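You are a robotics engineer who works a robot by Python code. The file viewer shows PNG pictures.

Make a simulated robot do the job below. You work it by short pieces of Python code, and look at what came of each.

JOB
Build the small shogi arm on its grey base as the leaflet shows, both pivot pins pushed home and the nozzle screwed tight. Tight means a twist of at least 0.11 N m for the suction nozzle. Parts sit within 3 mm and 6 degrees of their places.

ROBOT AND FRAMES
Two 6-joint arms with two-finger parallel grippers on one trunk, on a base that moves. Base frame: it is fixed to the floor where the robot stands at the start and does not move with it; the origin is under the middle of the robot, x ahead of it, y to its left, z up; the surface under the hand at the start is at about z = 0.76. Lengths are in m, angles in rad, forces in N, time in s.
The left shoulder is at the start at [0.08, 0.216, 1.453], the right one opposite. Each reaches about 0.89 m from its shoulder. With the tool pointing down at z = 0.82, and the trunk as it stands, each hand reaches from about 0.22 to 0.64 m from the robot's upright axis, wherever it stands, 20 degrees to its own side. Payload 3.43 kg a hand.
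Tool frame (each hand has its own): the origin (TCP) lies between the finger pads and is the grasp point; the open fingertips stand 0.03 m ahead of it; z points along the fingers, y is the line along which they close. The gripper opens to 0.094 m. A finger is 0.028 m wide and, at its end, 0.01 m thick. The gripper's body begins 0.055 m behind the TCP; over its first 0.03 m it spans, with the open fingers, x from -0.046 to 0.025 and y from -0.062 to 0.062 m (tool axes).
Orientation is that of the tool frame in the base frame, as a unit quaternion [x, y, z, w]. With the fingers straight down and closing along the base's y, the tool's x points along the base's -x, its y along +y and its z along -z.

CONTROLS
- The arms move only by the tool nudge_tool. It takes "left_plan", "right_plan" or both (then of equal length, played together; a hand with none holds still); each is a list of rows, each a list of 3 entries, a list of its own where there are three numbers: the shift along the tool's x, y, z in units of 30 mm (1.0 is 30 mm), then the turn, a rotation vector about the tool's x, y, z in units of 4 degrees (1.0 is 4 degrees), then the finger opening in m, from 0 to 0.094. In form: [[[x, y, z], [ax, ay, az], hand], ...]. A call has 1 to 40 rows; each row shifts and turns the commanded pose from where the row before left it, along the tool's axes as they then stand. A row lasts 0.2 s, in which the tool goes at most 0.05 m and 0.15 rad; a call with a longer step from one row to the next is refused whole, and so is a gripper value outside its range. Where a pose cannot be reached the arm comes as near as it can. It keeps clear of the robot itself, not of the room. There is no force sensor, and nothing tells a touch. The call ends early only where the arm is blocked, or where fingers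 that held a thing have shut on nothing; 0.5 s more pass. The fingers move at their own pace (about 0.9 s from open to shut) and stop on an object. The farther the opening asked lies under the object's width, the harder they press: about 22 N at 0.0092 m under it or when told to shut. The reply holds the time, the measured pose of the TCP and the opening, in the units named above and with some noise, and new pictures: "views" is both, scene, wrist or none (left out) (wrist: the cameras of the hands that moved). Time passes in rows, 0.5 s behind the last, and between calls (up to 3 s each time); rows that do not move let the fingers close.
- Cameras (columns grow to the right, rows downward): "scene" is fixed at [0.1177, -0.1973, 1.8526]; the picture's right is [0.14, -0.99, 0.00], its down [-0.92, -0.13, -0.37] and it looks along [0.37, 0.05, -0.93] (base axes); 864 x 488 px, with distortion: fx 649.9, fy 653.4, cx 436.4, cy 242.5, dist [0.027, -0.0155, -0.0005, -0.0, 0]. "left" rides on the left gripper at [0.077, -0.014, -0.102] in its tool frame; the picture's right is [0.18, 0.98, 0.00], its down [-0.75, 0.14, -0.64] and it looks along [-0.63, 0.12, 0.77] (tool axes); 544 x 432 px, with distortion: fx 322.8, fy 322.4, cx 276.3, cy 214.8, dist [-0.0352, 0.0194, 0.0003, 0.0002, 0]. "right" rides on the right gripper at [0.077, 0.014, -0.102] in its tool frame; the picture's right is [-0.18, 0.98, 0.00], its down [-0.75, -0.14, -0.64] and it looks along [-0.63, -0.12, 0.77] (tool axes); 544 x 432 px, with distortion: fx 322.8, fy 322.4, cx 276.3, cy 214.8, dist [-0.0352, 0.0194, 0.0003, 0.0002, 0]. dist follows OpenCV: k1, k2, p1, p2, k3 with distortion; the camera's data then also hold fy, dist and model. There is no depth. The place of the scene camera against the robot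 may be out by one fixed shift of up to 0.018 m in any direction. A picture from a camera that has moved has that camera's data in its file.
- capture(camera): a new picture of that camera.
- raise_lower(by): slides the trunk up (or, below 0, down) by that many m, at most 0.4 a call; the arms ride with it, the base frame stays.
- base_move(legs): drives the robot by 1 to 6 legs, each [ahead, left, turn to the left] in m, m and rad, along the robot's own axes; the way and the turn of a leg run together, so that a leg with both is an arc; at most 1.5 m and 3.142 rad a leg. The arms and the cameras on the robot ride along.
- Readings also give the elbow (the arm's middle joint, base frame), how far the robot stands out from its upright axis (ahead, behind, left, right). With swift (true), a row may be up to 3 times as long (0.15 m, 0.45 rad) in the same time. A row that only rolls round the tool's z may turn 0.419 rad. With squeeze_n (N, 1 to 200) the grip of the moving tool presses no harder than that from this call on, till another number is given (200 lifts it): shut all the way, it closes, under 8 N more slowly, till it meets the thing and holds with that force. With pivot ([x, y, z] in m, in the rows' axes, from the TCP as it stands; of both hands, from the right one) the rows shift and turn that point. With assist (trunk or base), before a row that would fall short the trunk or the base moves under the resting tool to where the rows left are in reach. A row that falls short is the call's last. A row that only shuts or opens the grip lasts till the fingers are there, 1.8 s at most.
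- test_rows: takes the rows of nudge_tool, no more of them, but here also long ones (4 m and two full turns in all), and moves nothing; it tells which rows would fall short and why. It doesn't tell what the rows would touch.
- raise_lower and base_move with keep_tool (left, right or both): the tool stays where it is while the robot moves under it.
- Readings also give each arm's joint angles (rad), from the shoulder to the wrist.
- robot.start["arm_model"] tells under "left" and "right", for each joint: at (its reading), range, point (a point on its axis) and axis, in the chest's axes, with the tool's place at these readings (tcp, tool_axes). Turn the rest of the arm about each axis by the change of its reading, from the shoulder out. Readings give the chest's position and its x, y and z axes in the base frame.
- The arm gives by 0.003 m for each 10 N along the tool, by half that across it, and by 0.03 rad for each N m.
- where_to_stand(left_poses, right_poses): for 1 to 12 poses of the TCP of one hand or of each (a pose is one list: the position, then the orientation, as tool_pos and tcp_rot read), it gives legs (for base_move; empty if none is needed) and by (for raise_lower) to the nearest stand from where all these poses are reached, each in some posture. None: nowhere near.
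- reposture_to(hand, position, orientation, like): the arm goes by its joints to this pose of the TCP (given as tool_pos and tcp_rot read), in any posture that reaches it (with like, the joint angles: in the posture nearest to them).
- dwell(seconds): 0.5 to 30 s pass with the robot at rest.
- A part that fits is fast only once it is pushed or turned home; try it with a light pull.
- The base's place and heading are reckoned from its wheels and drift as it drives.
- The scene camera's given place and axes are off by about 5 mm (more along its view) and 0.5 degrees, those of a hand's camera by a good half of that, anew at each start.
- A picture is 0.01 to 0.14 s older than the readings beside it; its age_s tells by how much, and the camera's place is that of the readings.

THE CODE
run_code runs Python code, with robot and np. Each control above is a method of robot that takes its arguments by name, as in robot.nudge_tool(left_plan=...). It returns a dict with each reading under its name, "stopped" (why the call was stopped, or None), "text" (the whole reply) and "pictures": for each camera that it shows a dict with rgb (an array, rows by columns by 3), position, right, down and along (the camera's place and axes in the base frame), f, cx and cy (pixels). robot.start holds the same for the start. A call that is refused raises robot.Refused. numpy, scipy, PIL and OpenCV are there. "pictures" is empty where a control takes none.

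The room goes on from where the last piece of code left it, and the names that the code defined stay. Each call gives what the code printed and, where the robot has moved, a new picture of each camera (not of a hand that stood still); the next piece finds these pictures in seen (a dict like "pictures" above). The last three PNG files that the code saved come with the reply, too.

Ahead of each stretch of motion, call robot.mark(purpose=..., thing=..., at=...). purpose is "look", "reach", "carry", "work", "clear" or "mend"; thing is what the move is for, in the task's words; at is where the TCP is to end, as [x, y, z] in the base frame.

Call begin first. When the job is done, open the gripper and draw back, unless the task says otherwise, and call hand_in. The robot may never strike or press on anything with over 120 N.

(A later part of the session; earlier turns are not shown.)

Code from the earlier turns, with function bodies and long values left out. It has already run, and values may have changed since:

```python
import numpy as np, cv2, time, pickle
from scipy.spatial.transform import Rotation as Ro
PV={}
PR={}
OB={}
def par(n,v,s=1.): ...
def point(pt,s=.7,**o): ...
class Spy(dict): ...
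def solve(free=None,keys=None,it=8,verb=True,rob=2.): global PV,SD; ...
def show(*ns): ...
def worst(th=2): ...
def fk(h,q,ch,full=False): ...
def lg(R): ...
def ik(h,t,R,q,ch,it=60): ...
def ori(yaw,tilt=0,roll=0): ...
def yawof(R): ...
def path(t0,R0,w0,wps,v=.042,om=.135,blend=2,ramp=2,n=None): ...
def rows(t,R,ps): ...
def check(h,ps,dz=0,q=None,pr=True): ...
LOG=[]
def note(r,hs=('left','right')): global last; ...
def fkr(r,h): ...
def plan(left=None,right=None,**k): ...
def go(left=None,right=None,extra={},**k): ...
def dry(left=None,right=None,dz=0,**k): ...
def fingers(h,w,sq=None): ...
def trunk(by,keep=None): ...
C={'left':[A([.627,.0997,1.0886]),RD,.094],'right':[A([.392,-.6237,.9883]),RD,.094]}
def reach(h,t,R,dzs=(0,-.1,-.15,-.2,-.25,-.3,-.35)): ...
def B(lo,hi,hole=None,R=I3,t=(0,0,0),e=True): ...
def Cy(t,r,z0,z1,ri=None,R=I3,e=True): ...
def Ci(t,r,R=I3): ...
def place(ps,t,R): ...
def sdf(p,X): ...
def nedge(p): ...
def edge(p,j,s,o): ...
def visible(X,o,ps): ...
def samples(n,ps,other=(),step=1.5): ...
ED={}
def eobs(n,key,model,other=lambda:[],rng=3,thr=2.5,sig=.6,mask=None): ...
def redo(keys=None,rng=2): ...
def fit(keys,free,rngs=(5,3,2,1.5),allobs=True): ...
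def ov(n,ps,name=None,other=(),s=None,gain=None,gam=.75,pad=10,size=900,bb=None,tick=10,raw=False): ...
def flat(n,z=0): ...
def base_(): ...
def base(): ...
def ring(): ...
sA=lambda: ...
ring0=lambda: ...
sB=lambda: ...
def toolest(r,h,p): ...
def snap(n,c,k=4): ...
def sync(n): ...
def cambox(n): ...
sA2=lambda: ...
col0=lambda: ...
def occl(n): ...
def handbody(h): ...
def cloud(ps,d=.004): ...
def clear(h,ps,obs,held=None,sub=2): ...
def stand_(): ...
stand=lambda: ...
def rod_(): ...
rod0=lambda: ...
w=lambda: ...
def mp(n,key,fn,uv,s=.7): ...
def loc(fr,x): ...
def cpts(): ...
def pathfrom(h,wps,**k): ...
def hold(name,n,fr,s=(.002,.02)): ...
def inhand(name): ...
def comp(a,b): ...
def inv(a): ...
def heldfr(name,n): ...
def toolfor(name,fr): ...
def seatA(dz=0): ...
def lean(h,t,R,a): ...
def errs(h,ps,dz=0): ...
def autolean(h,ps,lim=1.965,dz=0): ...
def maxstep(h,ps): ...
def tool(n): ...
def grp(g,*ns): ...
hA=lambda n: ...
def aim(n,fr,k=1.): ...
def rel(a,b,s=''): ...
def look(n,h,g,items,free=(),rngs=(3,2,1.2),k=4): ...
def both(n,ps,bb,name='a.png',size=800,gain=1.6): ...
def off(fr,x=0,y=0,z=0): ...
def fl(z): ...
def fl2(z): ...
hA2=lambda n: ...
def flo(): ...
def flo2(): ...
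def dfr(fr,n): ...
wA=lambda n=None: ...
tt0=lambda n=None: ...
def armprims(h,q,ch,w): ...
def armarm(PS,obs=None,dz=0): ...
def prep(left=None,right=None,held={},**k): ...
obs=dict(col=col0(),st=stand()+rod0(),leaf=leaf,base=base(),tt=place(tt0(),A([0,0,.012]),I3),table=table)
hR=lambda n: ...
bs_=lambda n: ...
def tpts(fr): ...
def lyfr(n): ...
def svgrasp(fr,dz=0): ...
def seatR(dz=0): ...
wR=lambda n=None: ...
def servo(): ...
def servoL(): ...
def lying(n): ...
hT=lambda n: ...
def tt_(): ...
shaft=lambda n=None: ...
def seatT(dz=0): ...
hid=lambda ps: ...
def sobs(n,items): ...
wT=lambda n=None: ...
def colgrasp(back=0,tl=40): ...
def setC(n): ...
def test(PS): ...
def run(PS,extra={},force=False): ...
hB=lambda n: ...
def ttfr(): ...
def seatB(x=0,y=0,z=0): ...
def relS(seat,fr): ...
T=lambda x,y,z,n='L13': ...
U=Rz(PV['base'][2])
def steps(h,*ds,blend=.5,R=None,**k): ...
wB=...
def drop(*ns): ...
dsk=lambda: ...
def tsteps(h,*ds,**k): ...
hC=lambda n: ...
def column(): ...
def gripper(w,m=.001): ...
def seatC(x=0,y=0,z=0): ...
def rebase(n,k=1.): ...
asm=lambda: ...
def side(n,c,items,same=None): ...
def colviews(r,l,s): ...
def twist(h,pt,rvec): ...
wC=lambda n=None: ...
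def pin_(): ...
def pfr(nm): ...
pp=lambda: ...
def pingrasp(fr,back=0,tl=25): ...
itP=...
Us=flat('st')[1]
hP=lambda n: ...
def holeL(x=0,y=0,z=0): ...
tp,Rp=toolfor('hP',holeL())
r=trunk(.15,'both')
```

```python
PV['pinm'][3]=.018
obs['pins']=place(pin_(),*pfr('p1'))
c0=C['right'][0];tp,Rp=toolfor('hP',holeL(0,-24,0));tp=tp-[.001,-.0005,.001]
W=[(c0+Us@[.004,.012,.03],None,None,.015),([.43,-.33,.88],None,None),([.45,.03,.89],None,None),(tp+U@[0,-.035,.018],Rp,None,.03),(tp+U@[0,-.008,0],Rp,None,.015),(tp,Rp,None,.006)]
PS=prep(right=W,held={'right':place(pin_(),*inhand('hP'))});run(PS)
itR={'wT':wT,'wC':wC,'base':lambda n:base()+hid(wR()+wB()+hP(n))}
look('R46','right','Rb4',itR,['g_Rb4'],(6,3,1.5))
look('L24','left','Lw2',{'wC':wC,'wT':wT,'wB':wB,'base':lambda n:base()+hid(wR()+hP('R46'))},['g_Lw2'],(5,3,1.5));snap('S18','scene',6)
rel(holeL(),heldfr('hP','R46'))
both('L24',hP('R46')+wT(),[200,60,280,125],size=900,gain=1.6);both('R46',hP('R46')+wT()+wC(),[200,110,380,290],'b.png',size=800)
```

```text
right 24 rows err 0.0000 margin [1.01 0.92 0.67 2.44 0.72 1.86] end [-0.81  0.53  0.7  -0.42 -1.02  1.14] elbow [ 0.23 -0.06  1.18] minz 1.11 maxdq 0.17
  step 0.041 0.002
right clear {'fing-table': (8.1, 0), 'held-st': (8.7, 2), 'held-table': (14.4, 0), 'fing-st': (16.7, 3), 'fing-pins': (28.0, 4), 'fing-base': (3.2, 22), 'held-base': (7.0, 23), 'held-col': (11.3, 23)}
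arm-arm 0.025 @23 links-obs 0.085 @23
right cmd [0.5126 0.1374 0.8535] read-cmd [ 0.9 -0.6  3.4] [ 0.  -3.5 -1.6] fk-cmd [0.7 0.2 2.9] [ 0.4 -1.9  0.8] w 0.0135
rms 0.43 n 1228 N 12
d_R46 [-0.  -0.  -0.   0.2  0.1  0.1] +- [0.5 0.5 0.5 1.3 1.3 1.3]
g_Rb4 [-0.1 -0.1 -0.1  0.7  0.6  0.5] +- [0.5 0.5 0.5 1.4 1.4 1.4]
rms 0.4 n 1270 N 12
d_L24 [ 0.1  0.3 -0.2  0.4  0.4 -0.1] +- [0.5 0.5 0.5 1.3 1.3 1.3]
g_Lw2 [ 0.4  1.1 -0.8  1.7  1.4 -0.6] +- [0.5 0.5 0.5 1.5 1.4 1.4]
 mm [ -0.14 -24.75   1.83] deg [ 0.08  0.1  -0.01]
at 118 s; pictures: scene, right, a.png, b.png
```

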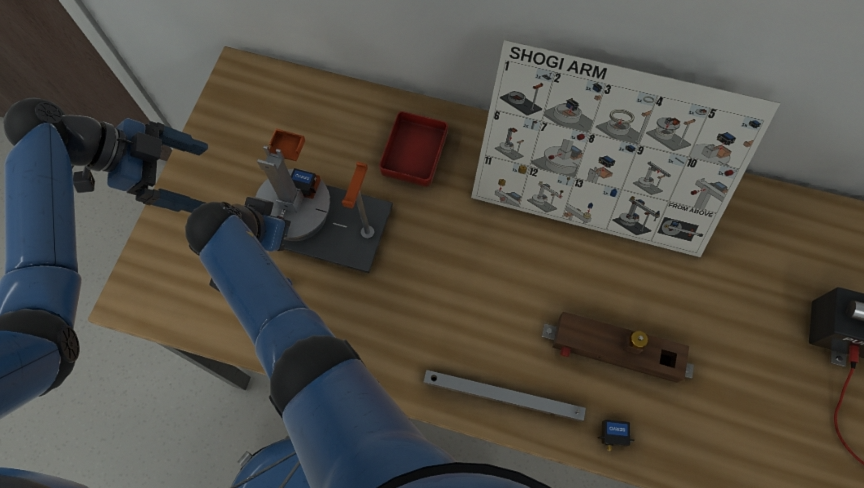

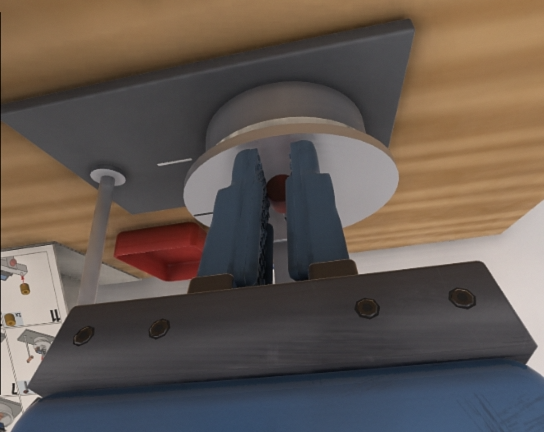

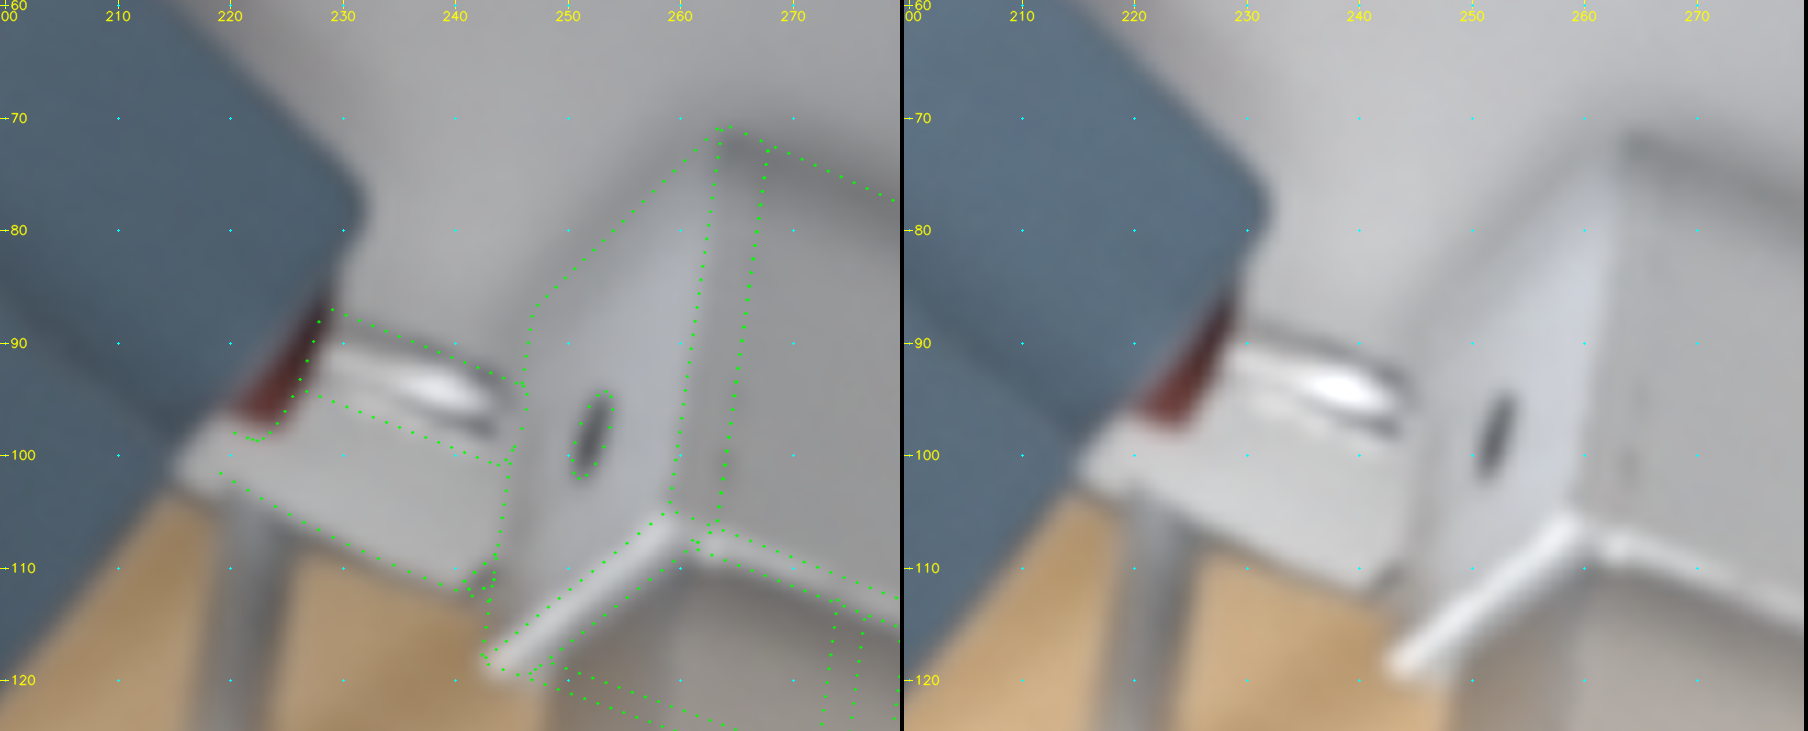

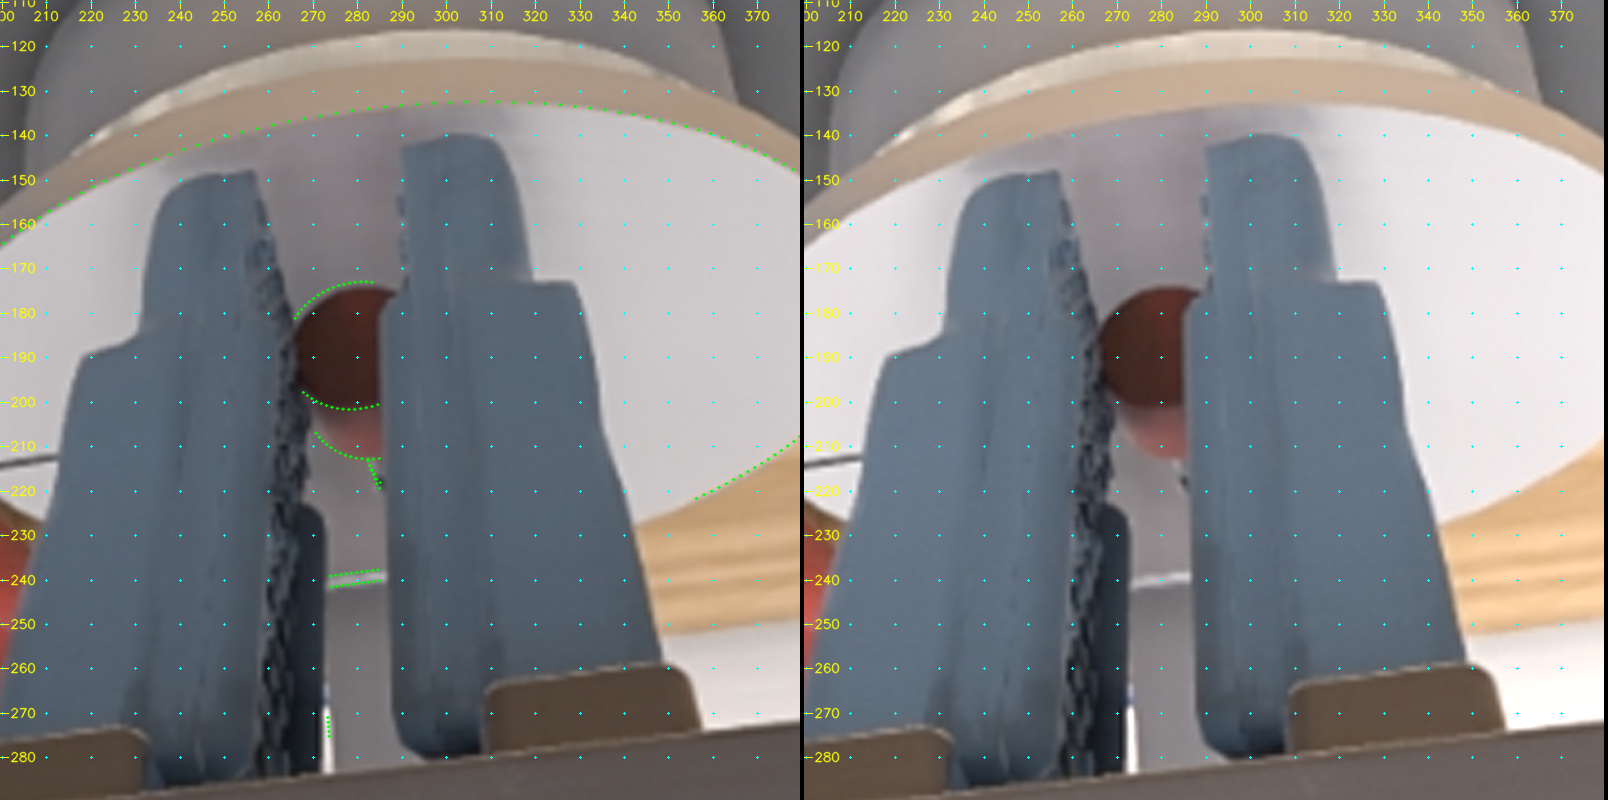

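```python
for n in('R45','R46'):eobs(n,'hP',lambda n=n:hP(n))
eobs('L24','hP',lambda:hP('R46'),wT)
PR['hP'][1][[3,5]]=.01
fit([('R45','hP'),('R46','hP')],['hP'],(2,1.2));solve();show('hP','pinm','wT')
tip=lambda n:off(heldfr('hP',n),y=16)
t,_=rel(holeL(),tip('R46'))
steps('right',(.25-t[0]*1e3,2,-t[2]*1e3+.1,1.5),(0,3,0,1.5))
def pinviews(r,l,hole,g='Rb4',same='L24',bb=[200,60,280,125]):
    look(r,'right',g,itR,[],(4,2,1.2))
    ks=side(l,'left',{k:(lambda m=m:m(r)) for k,m in itR.items()},same);fit(ks,['d_'+l],(2,1.2))
    t,_=rel(hole(),tip(r),'tip');rel(hole(),heldfr('hP',r),'head')
    both(l,hP(r)+wT()+wC(),bb,size=700,gain=1.6);return t
t=pinviews('R47','L25',holeL)
```

```text
rms 0.43 n 1590 N 6
rms 0.32 n 62275 N 842
hP [-0.5  0.6  0.1  7.3 -0.  -1.6] +- [0.2 0.3 0.2 7.6 0.  6.7]
pinm [ 7.5 12.3  3.1 17.3] +- [0.  0.1 0.1 0.7]
wT [ 0.7  0.   2.  -3.4  1.7 -4.7] +- [0.1 0.1 0.5 0.4 0.4 0.4]
 mm [-0.54 -8.15  2.03] deg [ 0.47  0.11 -0.04]
right cmd [0.5174 0.1359 0.8515] read-cmd [0.8 0.2 2.9] [-0.3 -1.5  0.3] fk-cmd [0.9 0.5 2.6] [ 0.5 -1.1 -0.1] w 0.0135
rms 0.37 n 1184 N 6
d_R47 [-0.6 -0.4 -0.1 -0.7 -0.6 -0.9] +- [0.  0.1 0.  0.3 0.5 0.4]
rms 0.37 n 1169 N 6
tip mm [ 0.13 -3.44 -0.5 ] deg [ 0.52  0.08 -0.05]
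head mm [  0.12 -19.43  -0.64] deg [ 0.52  0.08 -0.05]
at 119 s; pictures: scene, right, a.png
```

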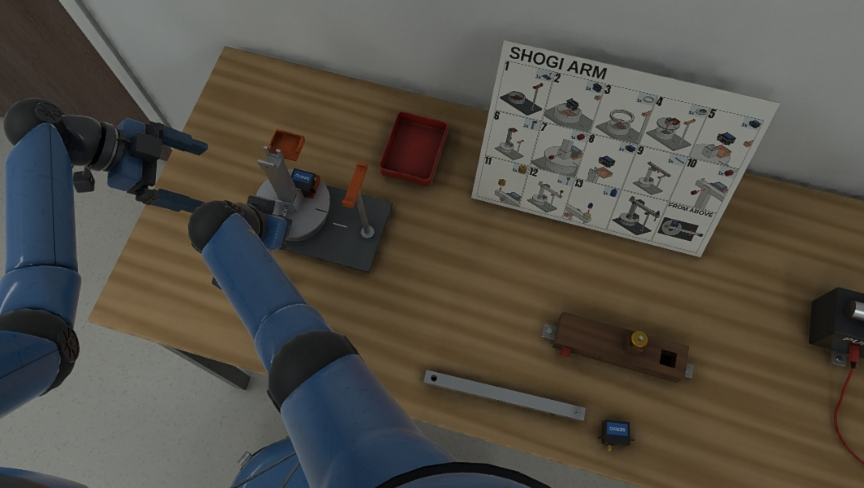

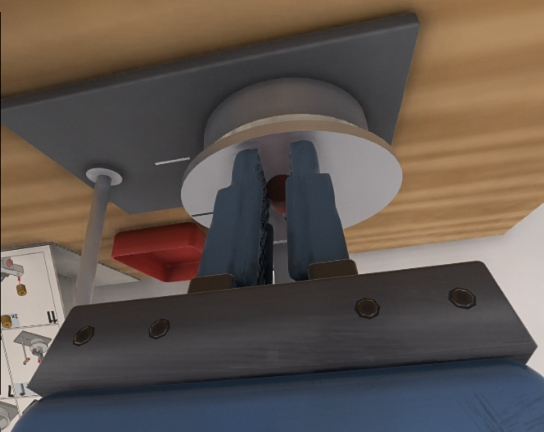

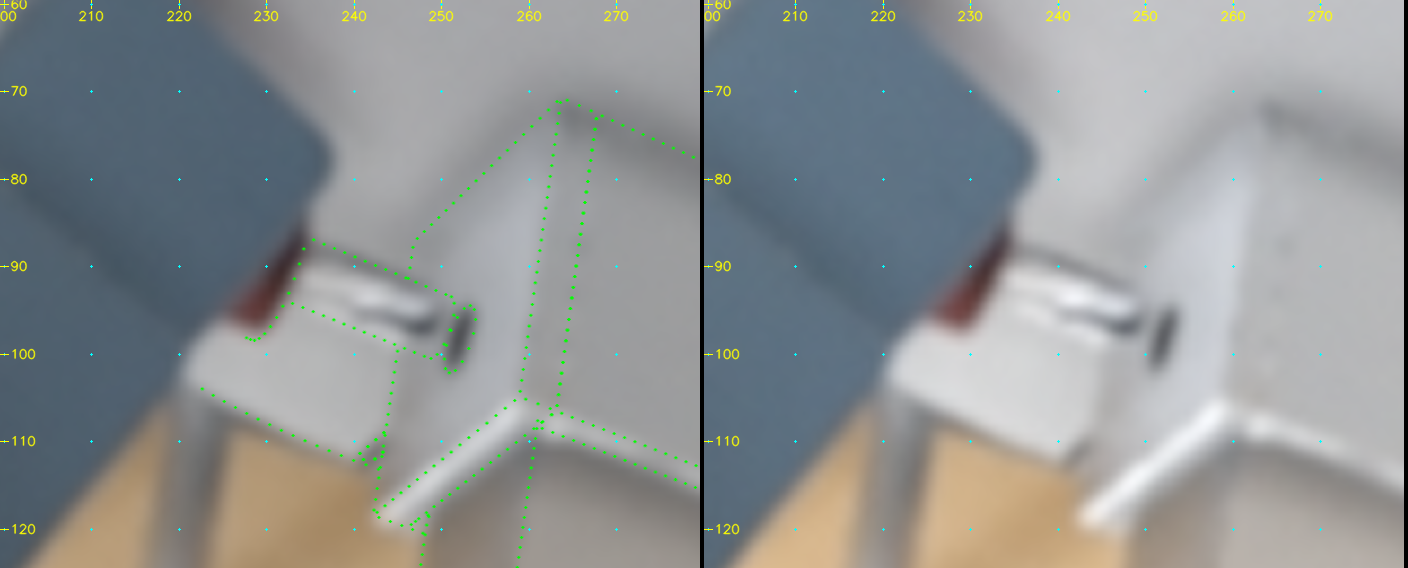

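```python
robot.mark(purpose='work',thing='push the first pivot pin home',at=toolfor('hP',holeL())[0].tolist())
steps('right',(.1,2,.5,1.5),(0,10,0,2.5))
t=pinviews('R48','L26',holeL)
```

```text
right cmd [0.5293 0.1342 0.852 ] read-cmd [1.7 0.9 3.1] [-0.4 -3.4  0.3] fk-cmd [0.8 0.  2. ] [-0.  -3.1 -0.2] w 0.0135
rms 0.36 n 1098 N 6
d_R48 [-0.5 -0.3  0.3  0.3 -0.8 -0.6] +- [0.  0.  0.  0.3 0.5 0.4]
rms 0.37 n 1050 N 6
tip mm [-0.16  8.71 -0.07] deg [ 0.58  0.1  -0.05]
head mm [-0.18 -7.29 -0.23] deg [ 0.58  0.1  -0.05]
at 121 s; pictures: scene, right, a.png
```

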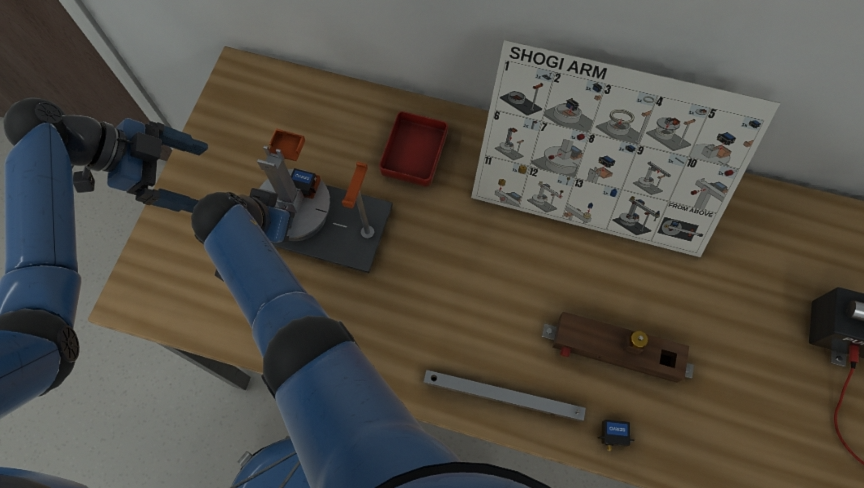

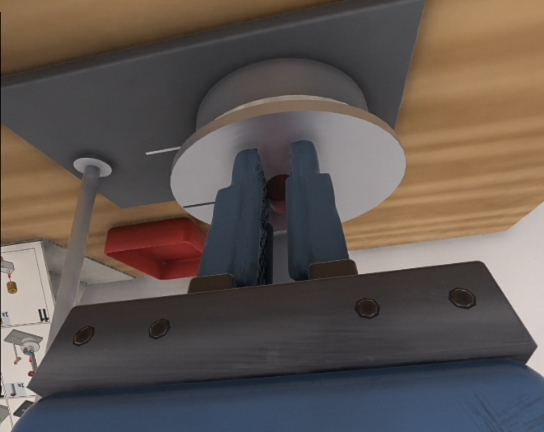

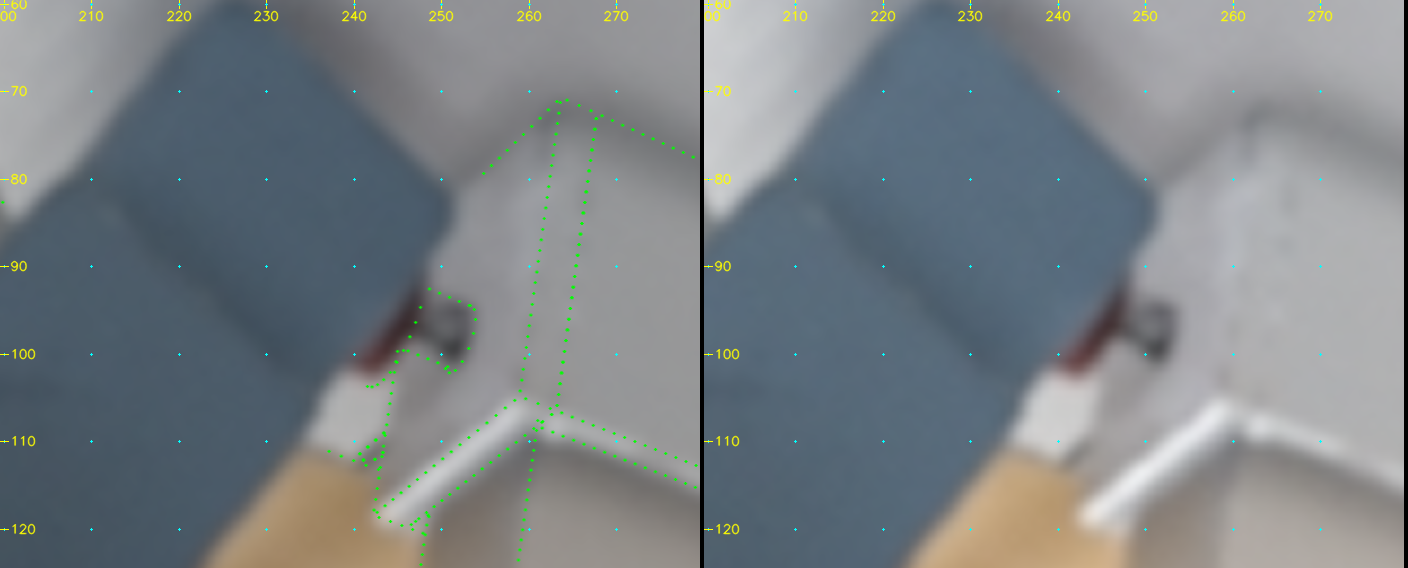

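```python
drop('L25','L26','R47')
steps('right',(0,9.2,0,2))
# freeze old views of the loose parts so that these may be refitted freely
def newstate():
    for k in [k for k in OB if isinstance(k,tuple) and k[1] in('wT','wC','wB','dsk','wS','wM','wW','wD','wN') or (isinstance(k,tuple) and k[1]=='hC')]: OB.pop(k);ED.pop(k,None)
def freeze(*ns,s=.0001):
    for n in ns: PR[n]=(PV[n].copy(),np.minimum(PR[n][1],s))
freeze('ttm','tbr','thole','tx','clo','cbot','sv','svl','shaft','drum','rg','colm','cear','cbr','chole')
def pinviews(r,l,hole,g='Rb4',same='L24',bb=[200,60,280,125],free=('wT','wC')):
    newstate();snap(r,'right');grp(g,r);itm={k:(lambda m=m:m(r)) for k,m in itR.items()};sobs(r,itm)
    ks=[(r,k) for k in itm]+side(l,'left',itm,same)+side('S'+r,'scene',itm)
    fit(ks,['d_'+r,'d_'+l],(4,),False);fit(ks,['d_'+r,'d_'+l,'d_S'+r,*free],(3,2,1.2),False);show(*free)
    t,_=rel(hole(),tip(r),'tip');rel(hole(),heldfr('hP',r),'head')
    both(l,hP(r)+wT()+wC(),bb,size=700,gain=1.6);return t
t=pinviews('R49','L27',holeL)
```

```text
right cmd [0.5384 0.1329 0.852 ] read-cmd [-1.8 -1.2  1.2] [-2.5  1.1  1.9] fk-cmd [-1.3 -0.7  2.3] [0.1 1.4 0.3] w 0.0135
rms 0.42 n 2337 N 12
rms 0.35 n 2378 N 30
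wT [ 0.7  0.1  2.1 -2.5  1.6 -7.7] +- [0.  0.1 0.1 1.1 0.9 3.7]
wC [ 0.4  0.1  0.5  3.2 -2.9  2. ] +- [0.3 0.2 0.1 1.6 2.6 4.6]
tip mm [-0.03 15.35  0.02] deg [0.32 0.06 0.21]
head mm [ 0.03 -0.65 -0.07] deg [0.32 0.06 0.21]
at 122 s; pictures: scene, right, a.png
```

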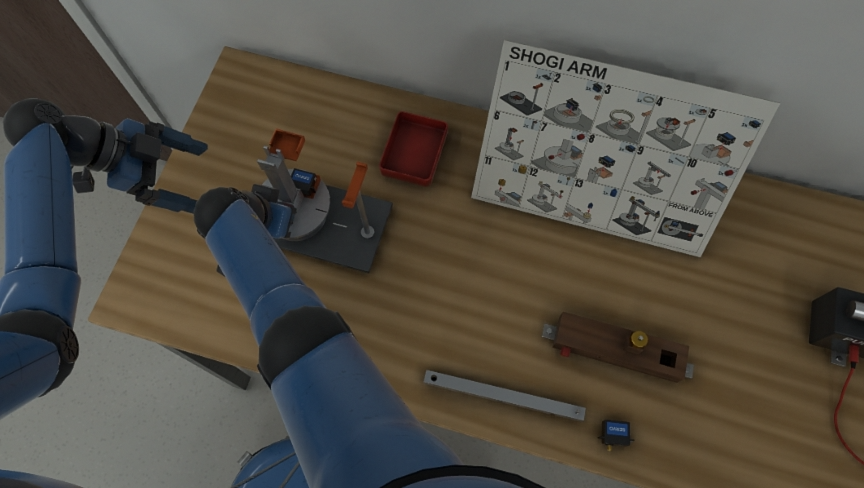

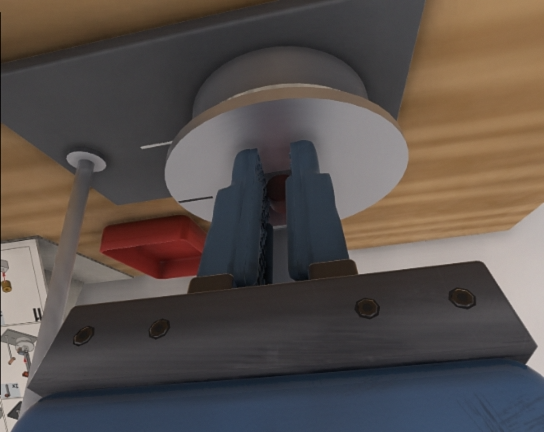

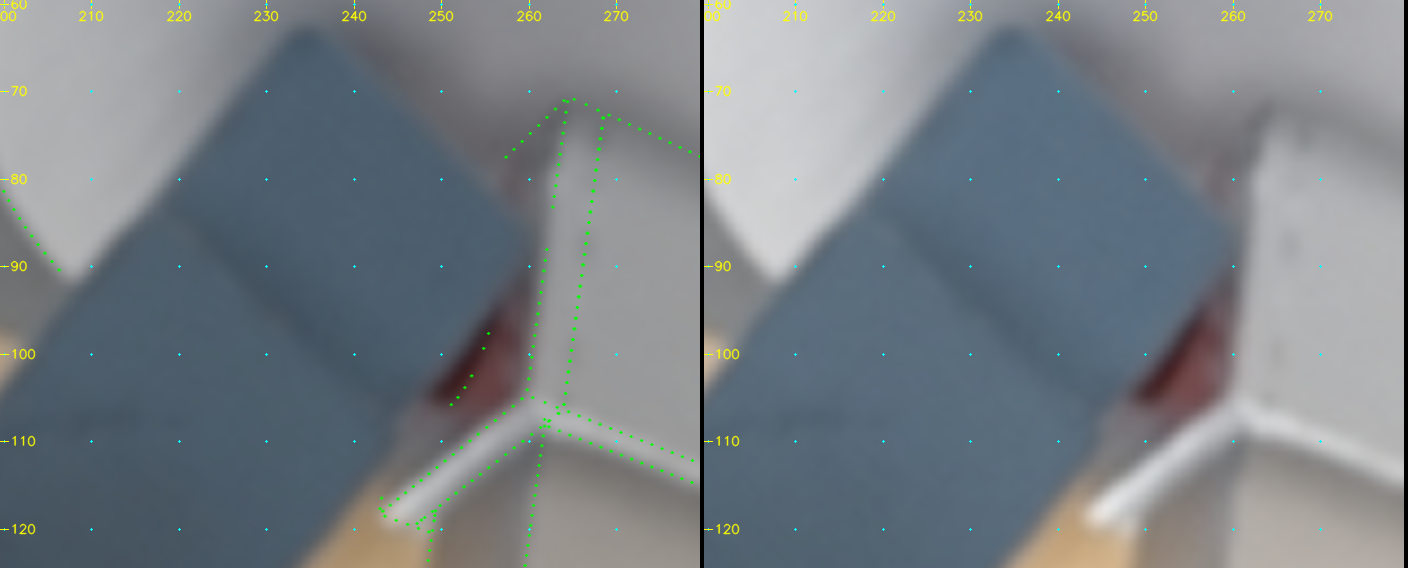

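```python
steps('right',(0,1.2,0,1.2),blend=.2)
t=pinviews('R50','L28',holeL)
robot.mark(purpose='work',thing='light pull on the first pivot pin',at=toolfor('hP',holeL(0,-2,0))[0].tolist())
steps('right',(0,-5.4,0,2.5),blend=.3)
t=pinviews('R51','L29',holeL)
```

```text
right cmd [0.5396 0.1328 0.852 ] read-cmd [-3.  -1.2  1.3] [-0.5  0.9  2.4] fk-cmd [-2.7 -0.8  2.1] [0.6 1.8 3. ] w 0.0135
rms 0.42 n 2354 N 12
rms 0.34 n 2361 N 30
wT [  0.7   0.1   2.1  -2.1   1.5 -10.4] +- [0.  0.1 0.1 1.1 0.9 3.8]
wC [ 0.4  0.1  0.5  3.1 -3.   5.6] +- [0.3 0.2 0.1 1.6 2.6 4.7]
tip mm [-0.03 15.37 -0.02] deg [0.22 0.1  0.44]
head mm [ 0.09 -0.63 -0.08] deg [0.22 0.1  0.44]
right cmd [0.5343 0.1335 0.852 ] read-cmd [0.9 0.4 1.7] [-1.9 -3.3 -2. ] fk-cmd [ 0.5 -0.2  1.9] [-0.5 -4.9 -0.7] w 0.0136
rms 0.42 n 2383 N 12
rms 0.35 n 2391 N 30
wT [  0.6   0.1   2.1  -2.1   1.3 -10.1] +- [0.1 0.1 0.1 1.1 0.9 3.7]
wC [ 0.4  0.1  0.6  3.6 -2.8  5.9] +- [0.3 0.2 0.1 1.6 2.5 4.5]
tip mm [-0.1  12.97 -0.01] deg [0.51 0.05 0.19]
head mm [-0.05 -3.03 -0.15] deg [0.51 0.05 0.19]
at 124 s; pictures: scene, a.png
```

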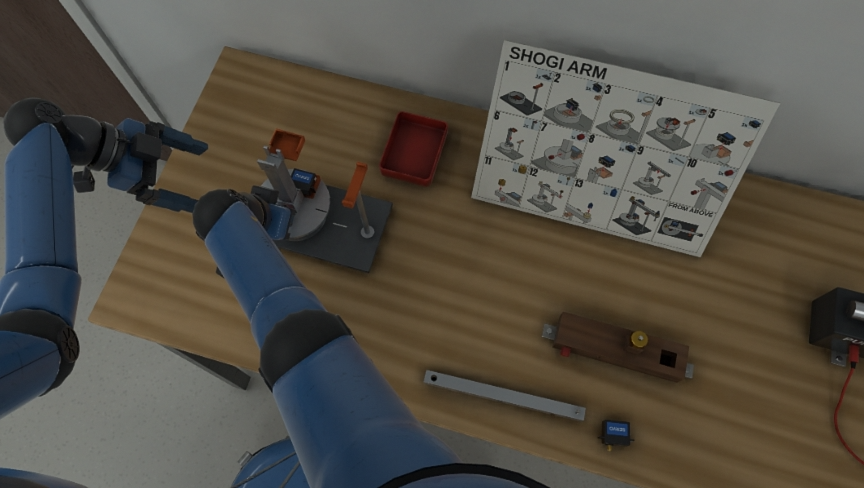

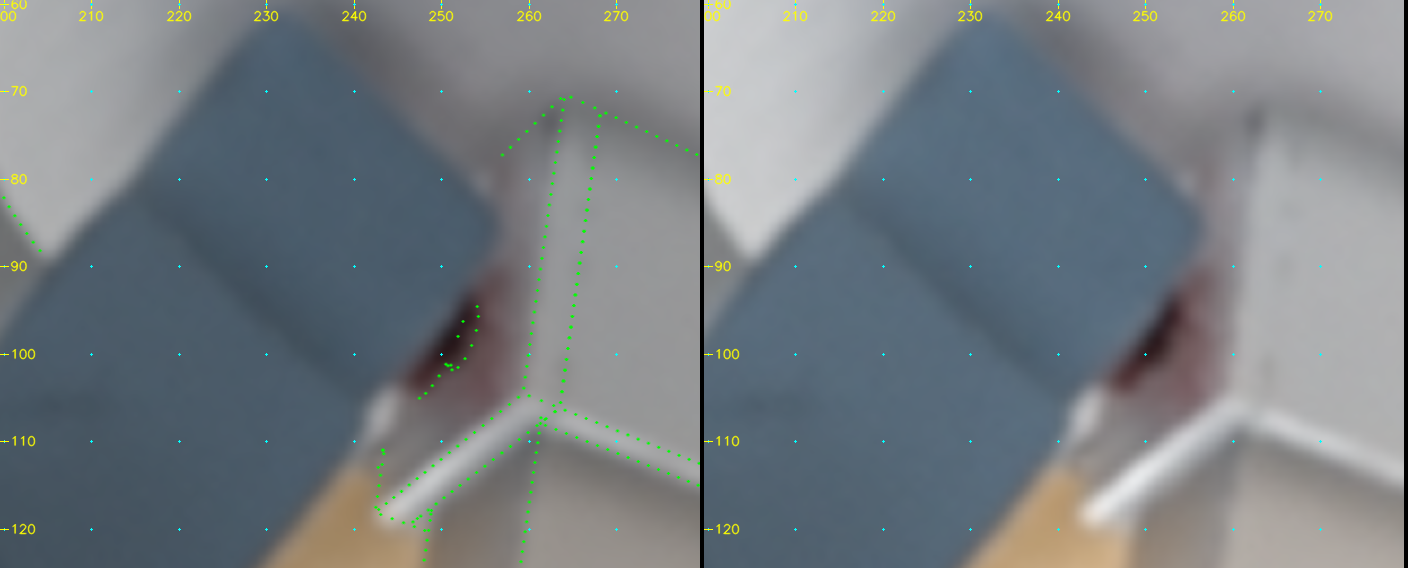

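```python
robot.mark(purpose='work',thing='grip the first pivot pin farther back and push it home',at=toolfor('hP',holeL(0,-3,0))[0].tolist())
fingers('right',.024);steps('right',(0,-3,0,2),blend=.2)
par('wP',[0,-.003,0,0,0,0],[.0004,.003,.0004,.01,1e-5,.01]);wP=lambda n=None:place(pin_(),*dfr(holeL(),'wP'))
itP2={'wT':wT,'wC':wC,'wP':wP,'base':lambda n:base()+hid(wR()+wB())}
look('R52','right','Rb4',itP2,['wP'],(4,2,1.2));rel(holeL(),heldfr('hP','R52'),'hand')
both('R52',wP()+wT(),[240,150,340,250],size=700,gain=2)
fingers('right',0)
itR={'wT':wT,'wC':wC,'base':lambda n:base()+hid(wR()+wB()+hP(n))}
look('R53','right','Rb4',itR,[],(4,2,1.2));rel(holeL(),heldfr('hP','R53'),'hand')
```

```text
right cmd [0.5343 0.1335 0.852 ] read-cmd [1.1 0.5 2.8] [-0.3 -1.5  0.3] fk-cmd [-0.2 -1.   0.4] [-3.5 -1.6 -0.5] w 0.0244
right cmd [0.5313 0.1339 0.852 ] read-cmd [0.9 0.3 1.6] [ 1.7 -1.6  0.7] fk-cmd [-0.6 -1.5 -0. ] [-1.5 -1.7 -0.5] w 0.0244
rms 0.35 n 1268 N 12
d_R52 [-0.1  0.3  1.  -0.6 -0.9 -1.5] +- [0.  0.  0.  0.3 0.5 0.4]
wP [ 0.2 -3.4 -0.2  0.9 -0.  -0.8] +- [0.1 0.5 0.3 9.4 0.  7.4]
hand mm [ 0.17 -5.76 -0.76] deg [0.49 0.07 0.19]
right cmd [0.5313 0.1339 0.852 ] read-cmd [1.  0.4 1.3] [ 1.7 -1.6  0.7] fk-cmd [ 0.6 -0.1  1.3] [ 0.7 -3.5  0.3] w 0.0136
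rms 0.36 n 1097 N 6
d_R53 [-0.7 -0.3  0.5 -1.2 -0.  -1.5] +- [0.  0.  0.  0.3 0.5 0.4]
hand mm [ 0.21 -5.81 -1.04] deg [0.47 0.08 0.21]
at 126 s; pictures: scene, a.png
```

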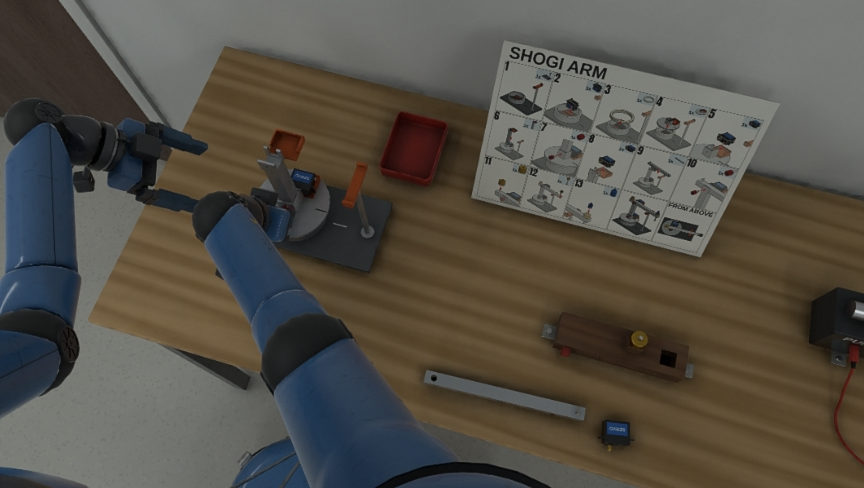

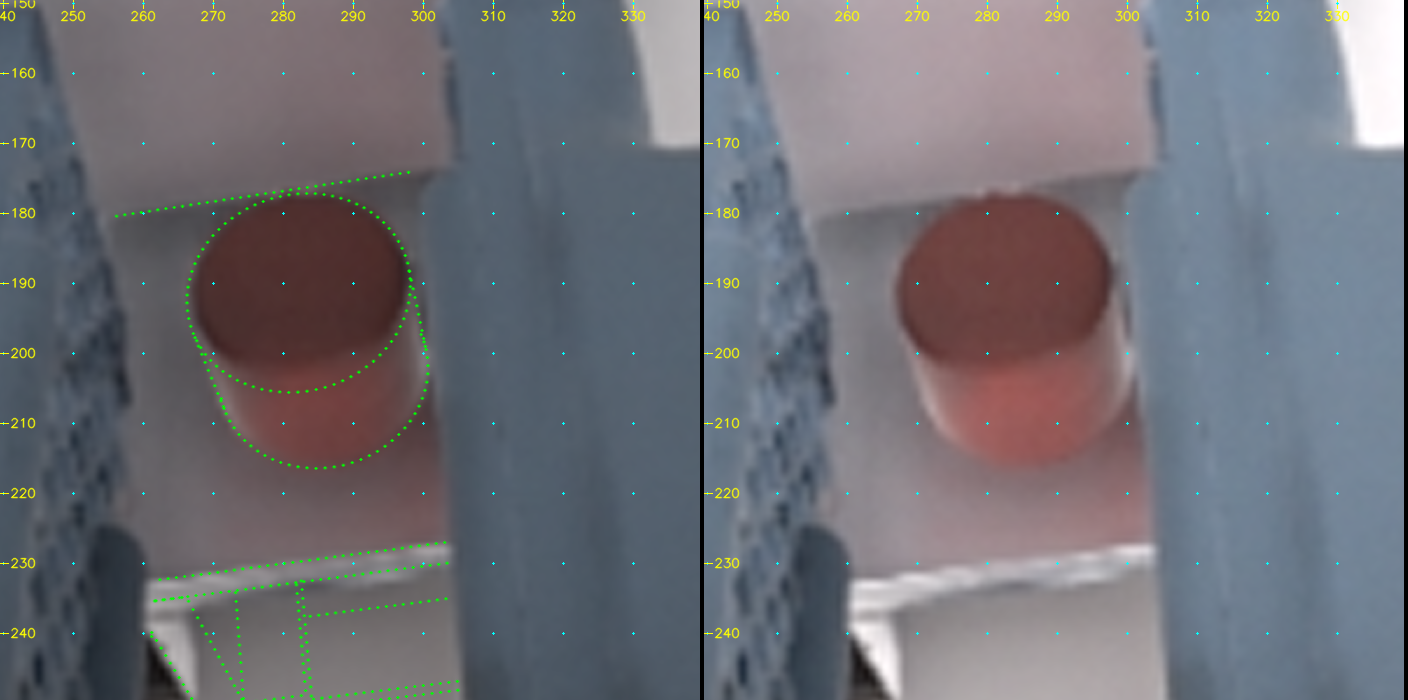

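```python
hold('hP1','R53',holeL(0,-3.05,-.15));hP=lambda n:place(pin_(),*heldfr(HP,n));HP='hP1'
for k in [k for k in ED if k[1]=='hP']: ED.pop(k);OB.pop(k,None)
tip=lambda n:off(heldfr(HP,n),y=16)
def pinviews(r,l,hole,g='Rb4',same='L24',bb=[200,60,280,125],free=('wT','wC')):
    newstate();snap(r,'right');grp(g,r);itm={k:(lambda m=m:m(r)) for k,m in itR.items()};sobs(r,itm)
    ks=[(r,k) for k in itm]+side(l,'left',itm,same)+side('S'+r,'scene',itm)
    fit(ks,['d_'+r,'d_'+l],(4,),False);fit(ks,['d_'+r,'d_'+l,'d_S'+r,*free],(3,2,1.2),False);show(*free)
    t,_=rel(hole(),tip(r),'tip');rel(hole(),heldfr(HP,r),'head')
    both(l,hP(r)+wT()+wC(),bb,size=700,gain=1.6);drop(l,'S'+r,r);return t
drop('L27','L28','L29','R49','R50','R51','SR49','SR50','SR51','R52','R53')
steps('right',(0,7.2,.3,1.8),blend=.5)
t=pinviews('R54','L30',holeL)
```

```text
right cmd [0.5384 0.1329 0.8523] read-cmd [-3.6  0.7  1.5] [0.3 6.8 0.3] fk-cmd [-4.3  2.   1.1] [-1.2  4.7  0.7] w 0.0136
rms 0.42 n 2377 N 12
rms 0.35 n 2413 N 30
wT [ 0.7  0.2  2.  -2.4  1.5 -9.4] +- [0.1 0.1 0.1 1.1 0.9 3.4]
wC [ 0.3 -0.   0.6  1.9 -2.4  4.9] +- [0.3 0.2 0.1 1.6 2.5 4.3]
tip mm [-0.03 15.49  0.15] deg [-0.45 -0.15 -0.04]
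head mm [-0.04 -0.51  0.28] deg [-0.45 -0.15 -0.04]
at 127 s; pictures: scene, a.png
```

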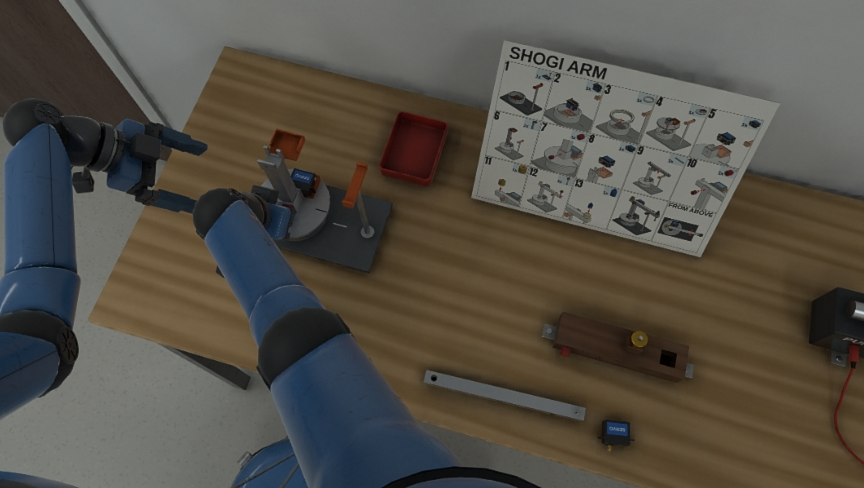

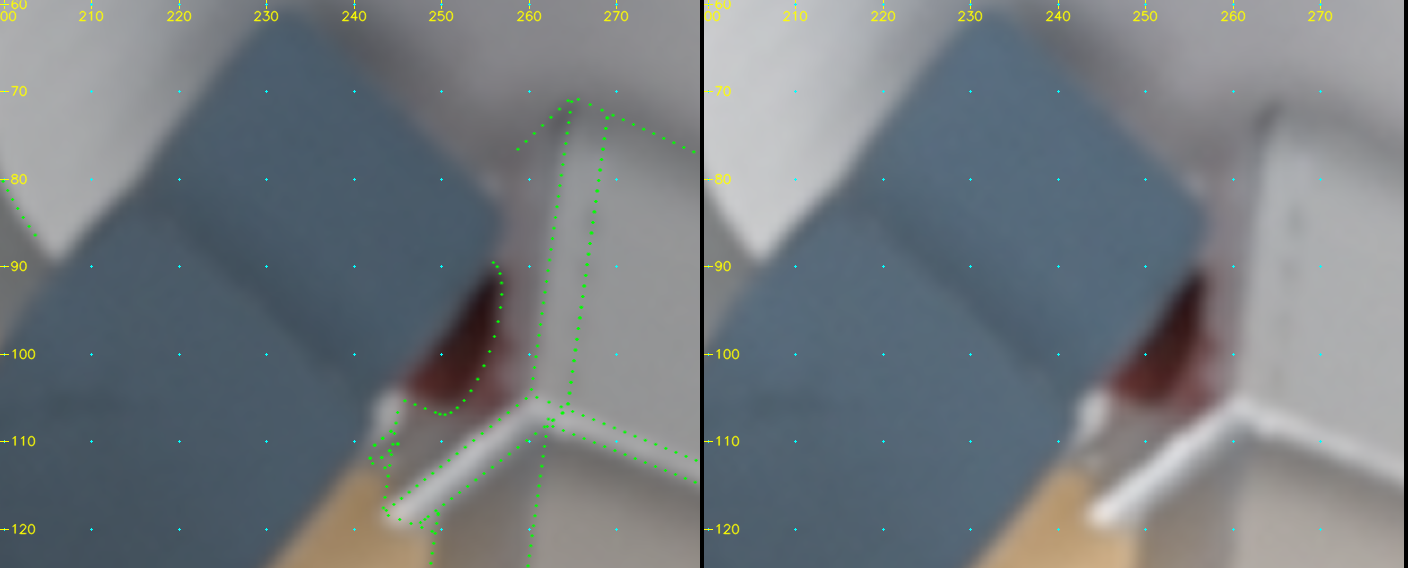

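```python
robot.mark(purpose='work',thing='light pull on the first pivot pin',at=toolfor(HP,holeL(0,-2,0))[0].tolist())
steps('right',(0,-6.0,0,2.5),blend=.3)
t=pinviews('R55','L31',holeL)
```

```text
right cmd [0.5325 0.1338 0.8523] read-cmd [ 2.2 -0.3  1.8] [1.8 0.8 0.8] fk-cmd [ 1.9 -0.3  2.7] [ 1.  -1.5  2.5] w 0.0135
rms 0.42 n 2393 N 12
rms 0.35 n 2441 N 30
wT [  0.6   0.1   2.1  -2.9   1.6 -16.9] +- [0.1 0.1 0.1 1.1 0.9 3.6]
wC [ 0.3 -0.2  1.  -5.5 -0.4 14.3] +- [0.3 0.2 0.1 1.7 2.4 4.5]
tip mm [-0.03 15.46  0.65] deg [-0.08  0.09  0.51]
head mm [ 0.11 -0.54  0.67] deg [-0.08  0.09  0.51]
at 128 s; pictures: scene, a.png
```

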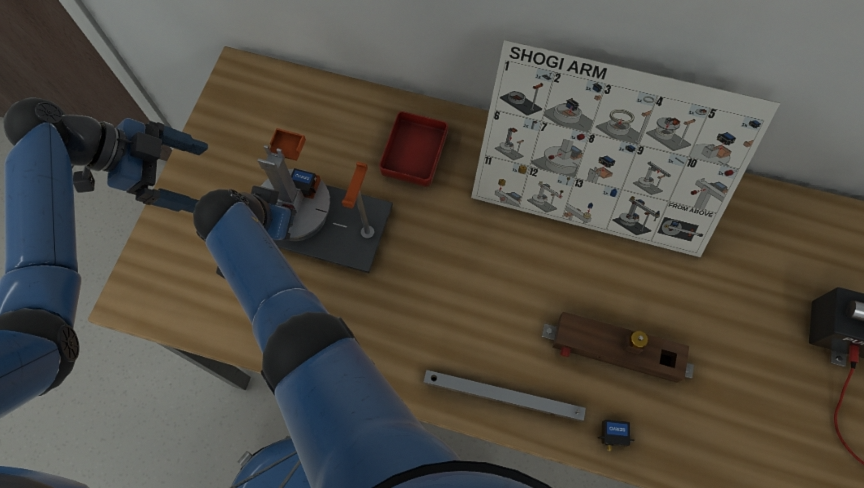

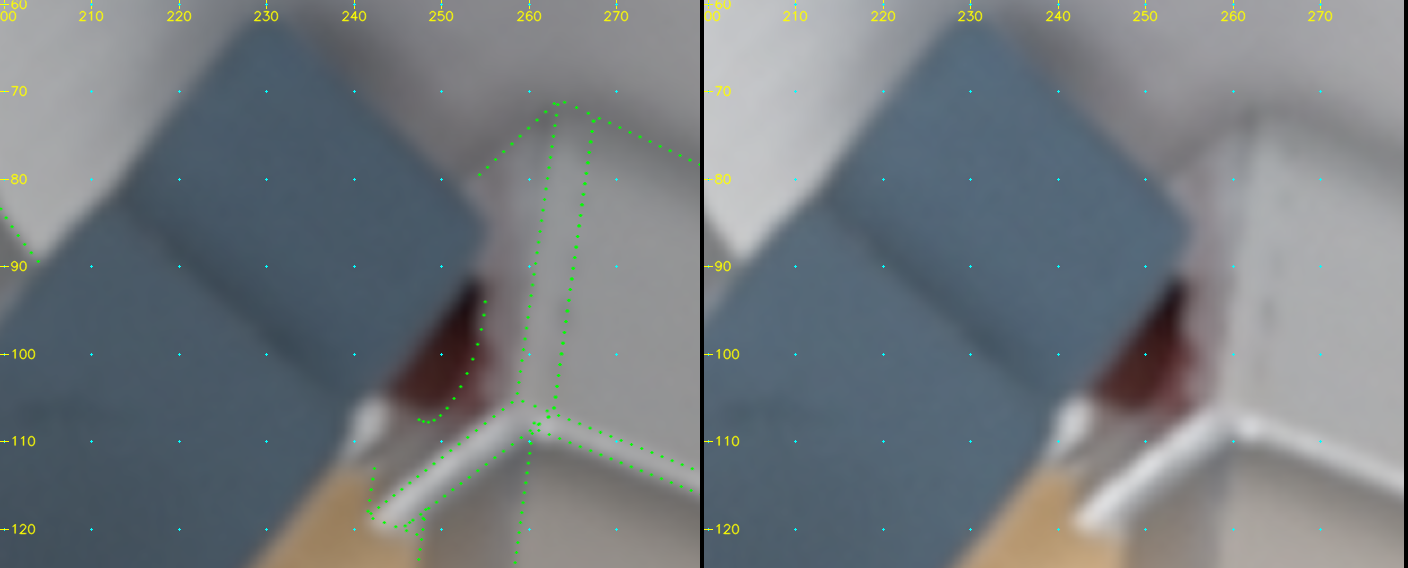

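```python
steps('right',(0,-.7,-.6,1),blend=.3)
t=pinviews('R56','L32',holeL)
for r,c in LOG[-9:]: print(r['left_tool_pos'],r['chest position'],r['chest axes'][0],r['robot x, y, heading'])
```

```text
right cmd [0.5318 0.1338 0.8517] read-cmd [ 0.9 -0.   1.3] [-0.3 -1.5  0.3] fk-cmd [0.8 0.7 2.1] [ 0.4 -3.9 -0. ] w 0.0135
rms 0.43 n 2445 N 12
rms 0.35 n 2454 N 30
wT [  0.7   0.1   2.   -2.3   1.5 -10.5] +- [0.1 0.1 0.1 1.1 0.9 3.5]
wC [ 0.3  0.1  0.7  4.  -4.1 10.7] +- [0.3 0.2 0.1 1.6 2.4 4.4]
tip mm [-0.03 13.69  0.28] deg [0.04 0.02 0.07]
head mm [-0.01 -2.31  0.27] deg [0.04 0.02 0.07]
[0.546, 0.2615, 0.9513] [-0.0004, -0.0006, 1.4716] [1.0, 0.0, 0.0006] [-0.0046, -0.0025, -0.001]
[0.546, 0.2619, 0.9513] [-0.0004, -0.0002, 1.4715] [1.0, 0.0002, 0.0007] [-0.0046, -0.0025, -0.001]
[0.5469, 0.2599, 0.9511] [-0.0001, -0.0008, 1.4707] [1.0, -0.0002, 0.0001] [-0.0045, -0.0026, -0.001]
[0.5471, 0.2603, 0.9509] [0.0004, -0.0006, 1.4707] [1.0, 0.0, -0.0003] [-0.0045, -0.0025, -0.001]
[0.5471, 0.2602, 0.9509] [0.0003, -0.0007, 1.4707] [1.0, 0.0, -0.0002] [-0.0045, -0.0025, -0.001]
[0.5471, 0.2602, 0.9509] [0.0003, -0.0007, 1.4707] [1.0, 0.0, -0.0002] [-0.0045, -0.0025, -0.001]
[0.5444, 0.2614, 0.9522] [-0.0012, 0.0011, 1.4707] [1.0, 0.0002, 0.0009] [-0.0047, -0.0025, -0.001]
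[0.5482, 0.2615, 0.951] [0.0013, 0.0006, 1.4719] [1.0, -0.0001, -0.0007] [-0.0043, -0.0025, -0.001]
[0.5477, 0.2613, 0.9512] [0.0005, 0.0013, 1.4714] [1.0, -0.0001, -0.0003] [-0.0045, -0.0025, -0.001]
at 129 s; pictures: scene, a.png
```

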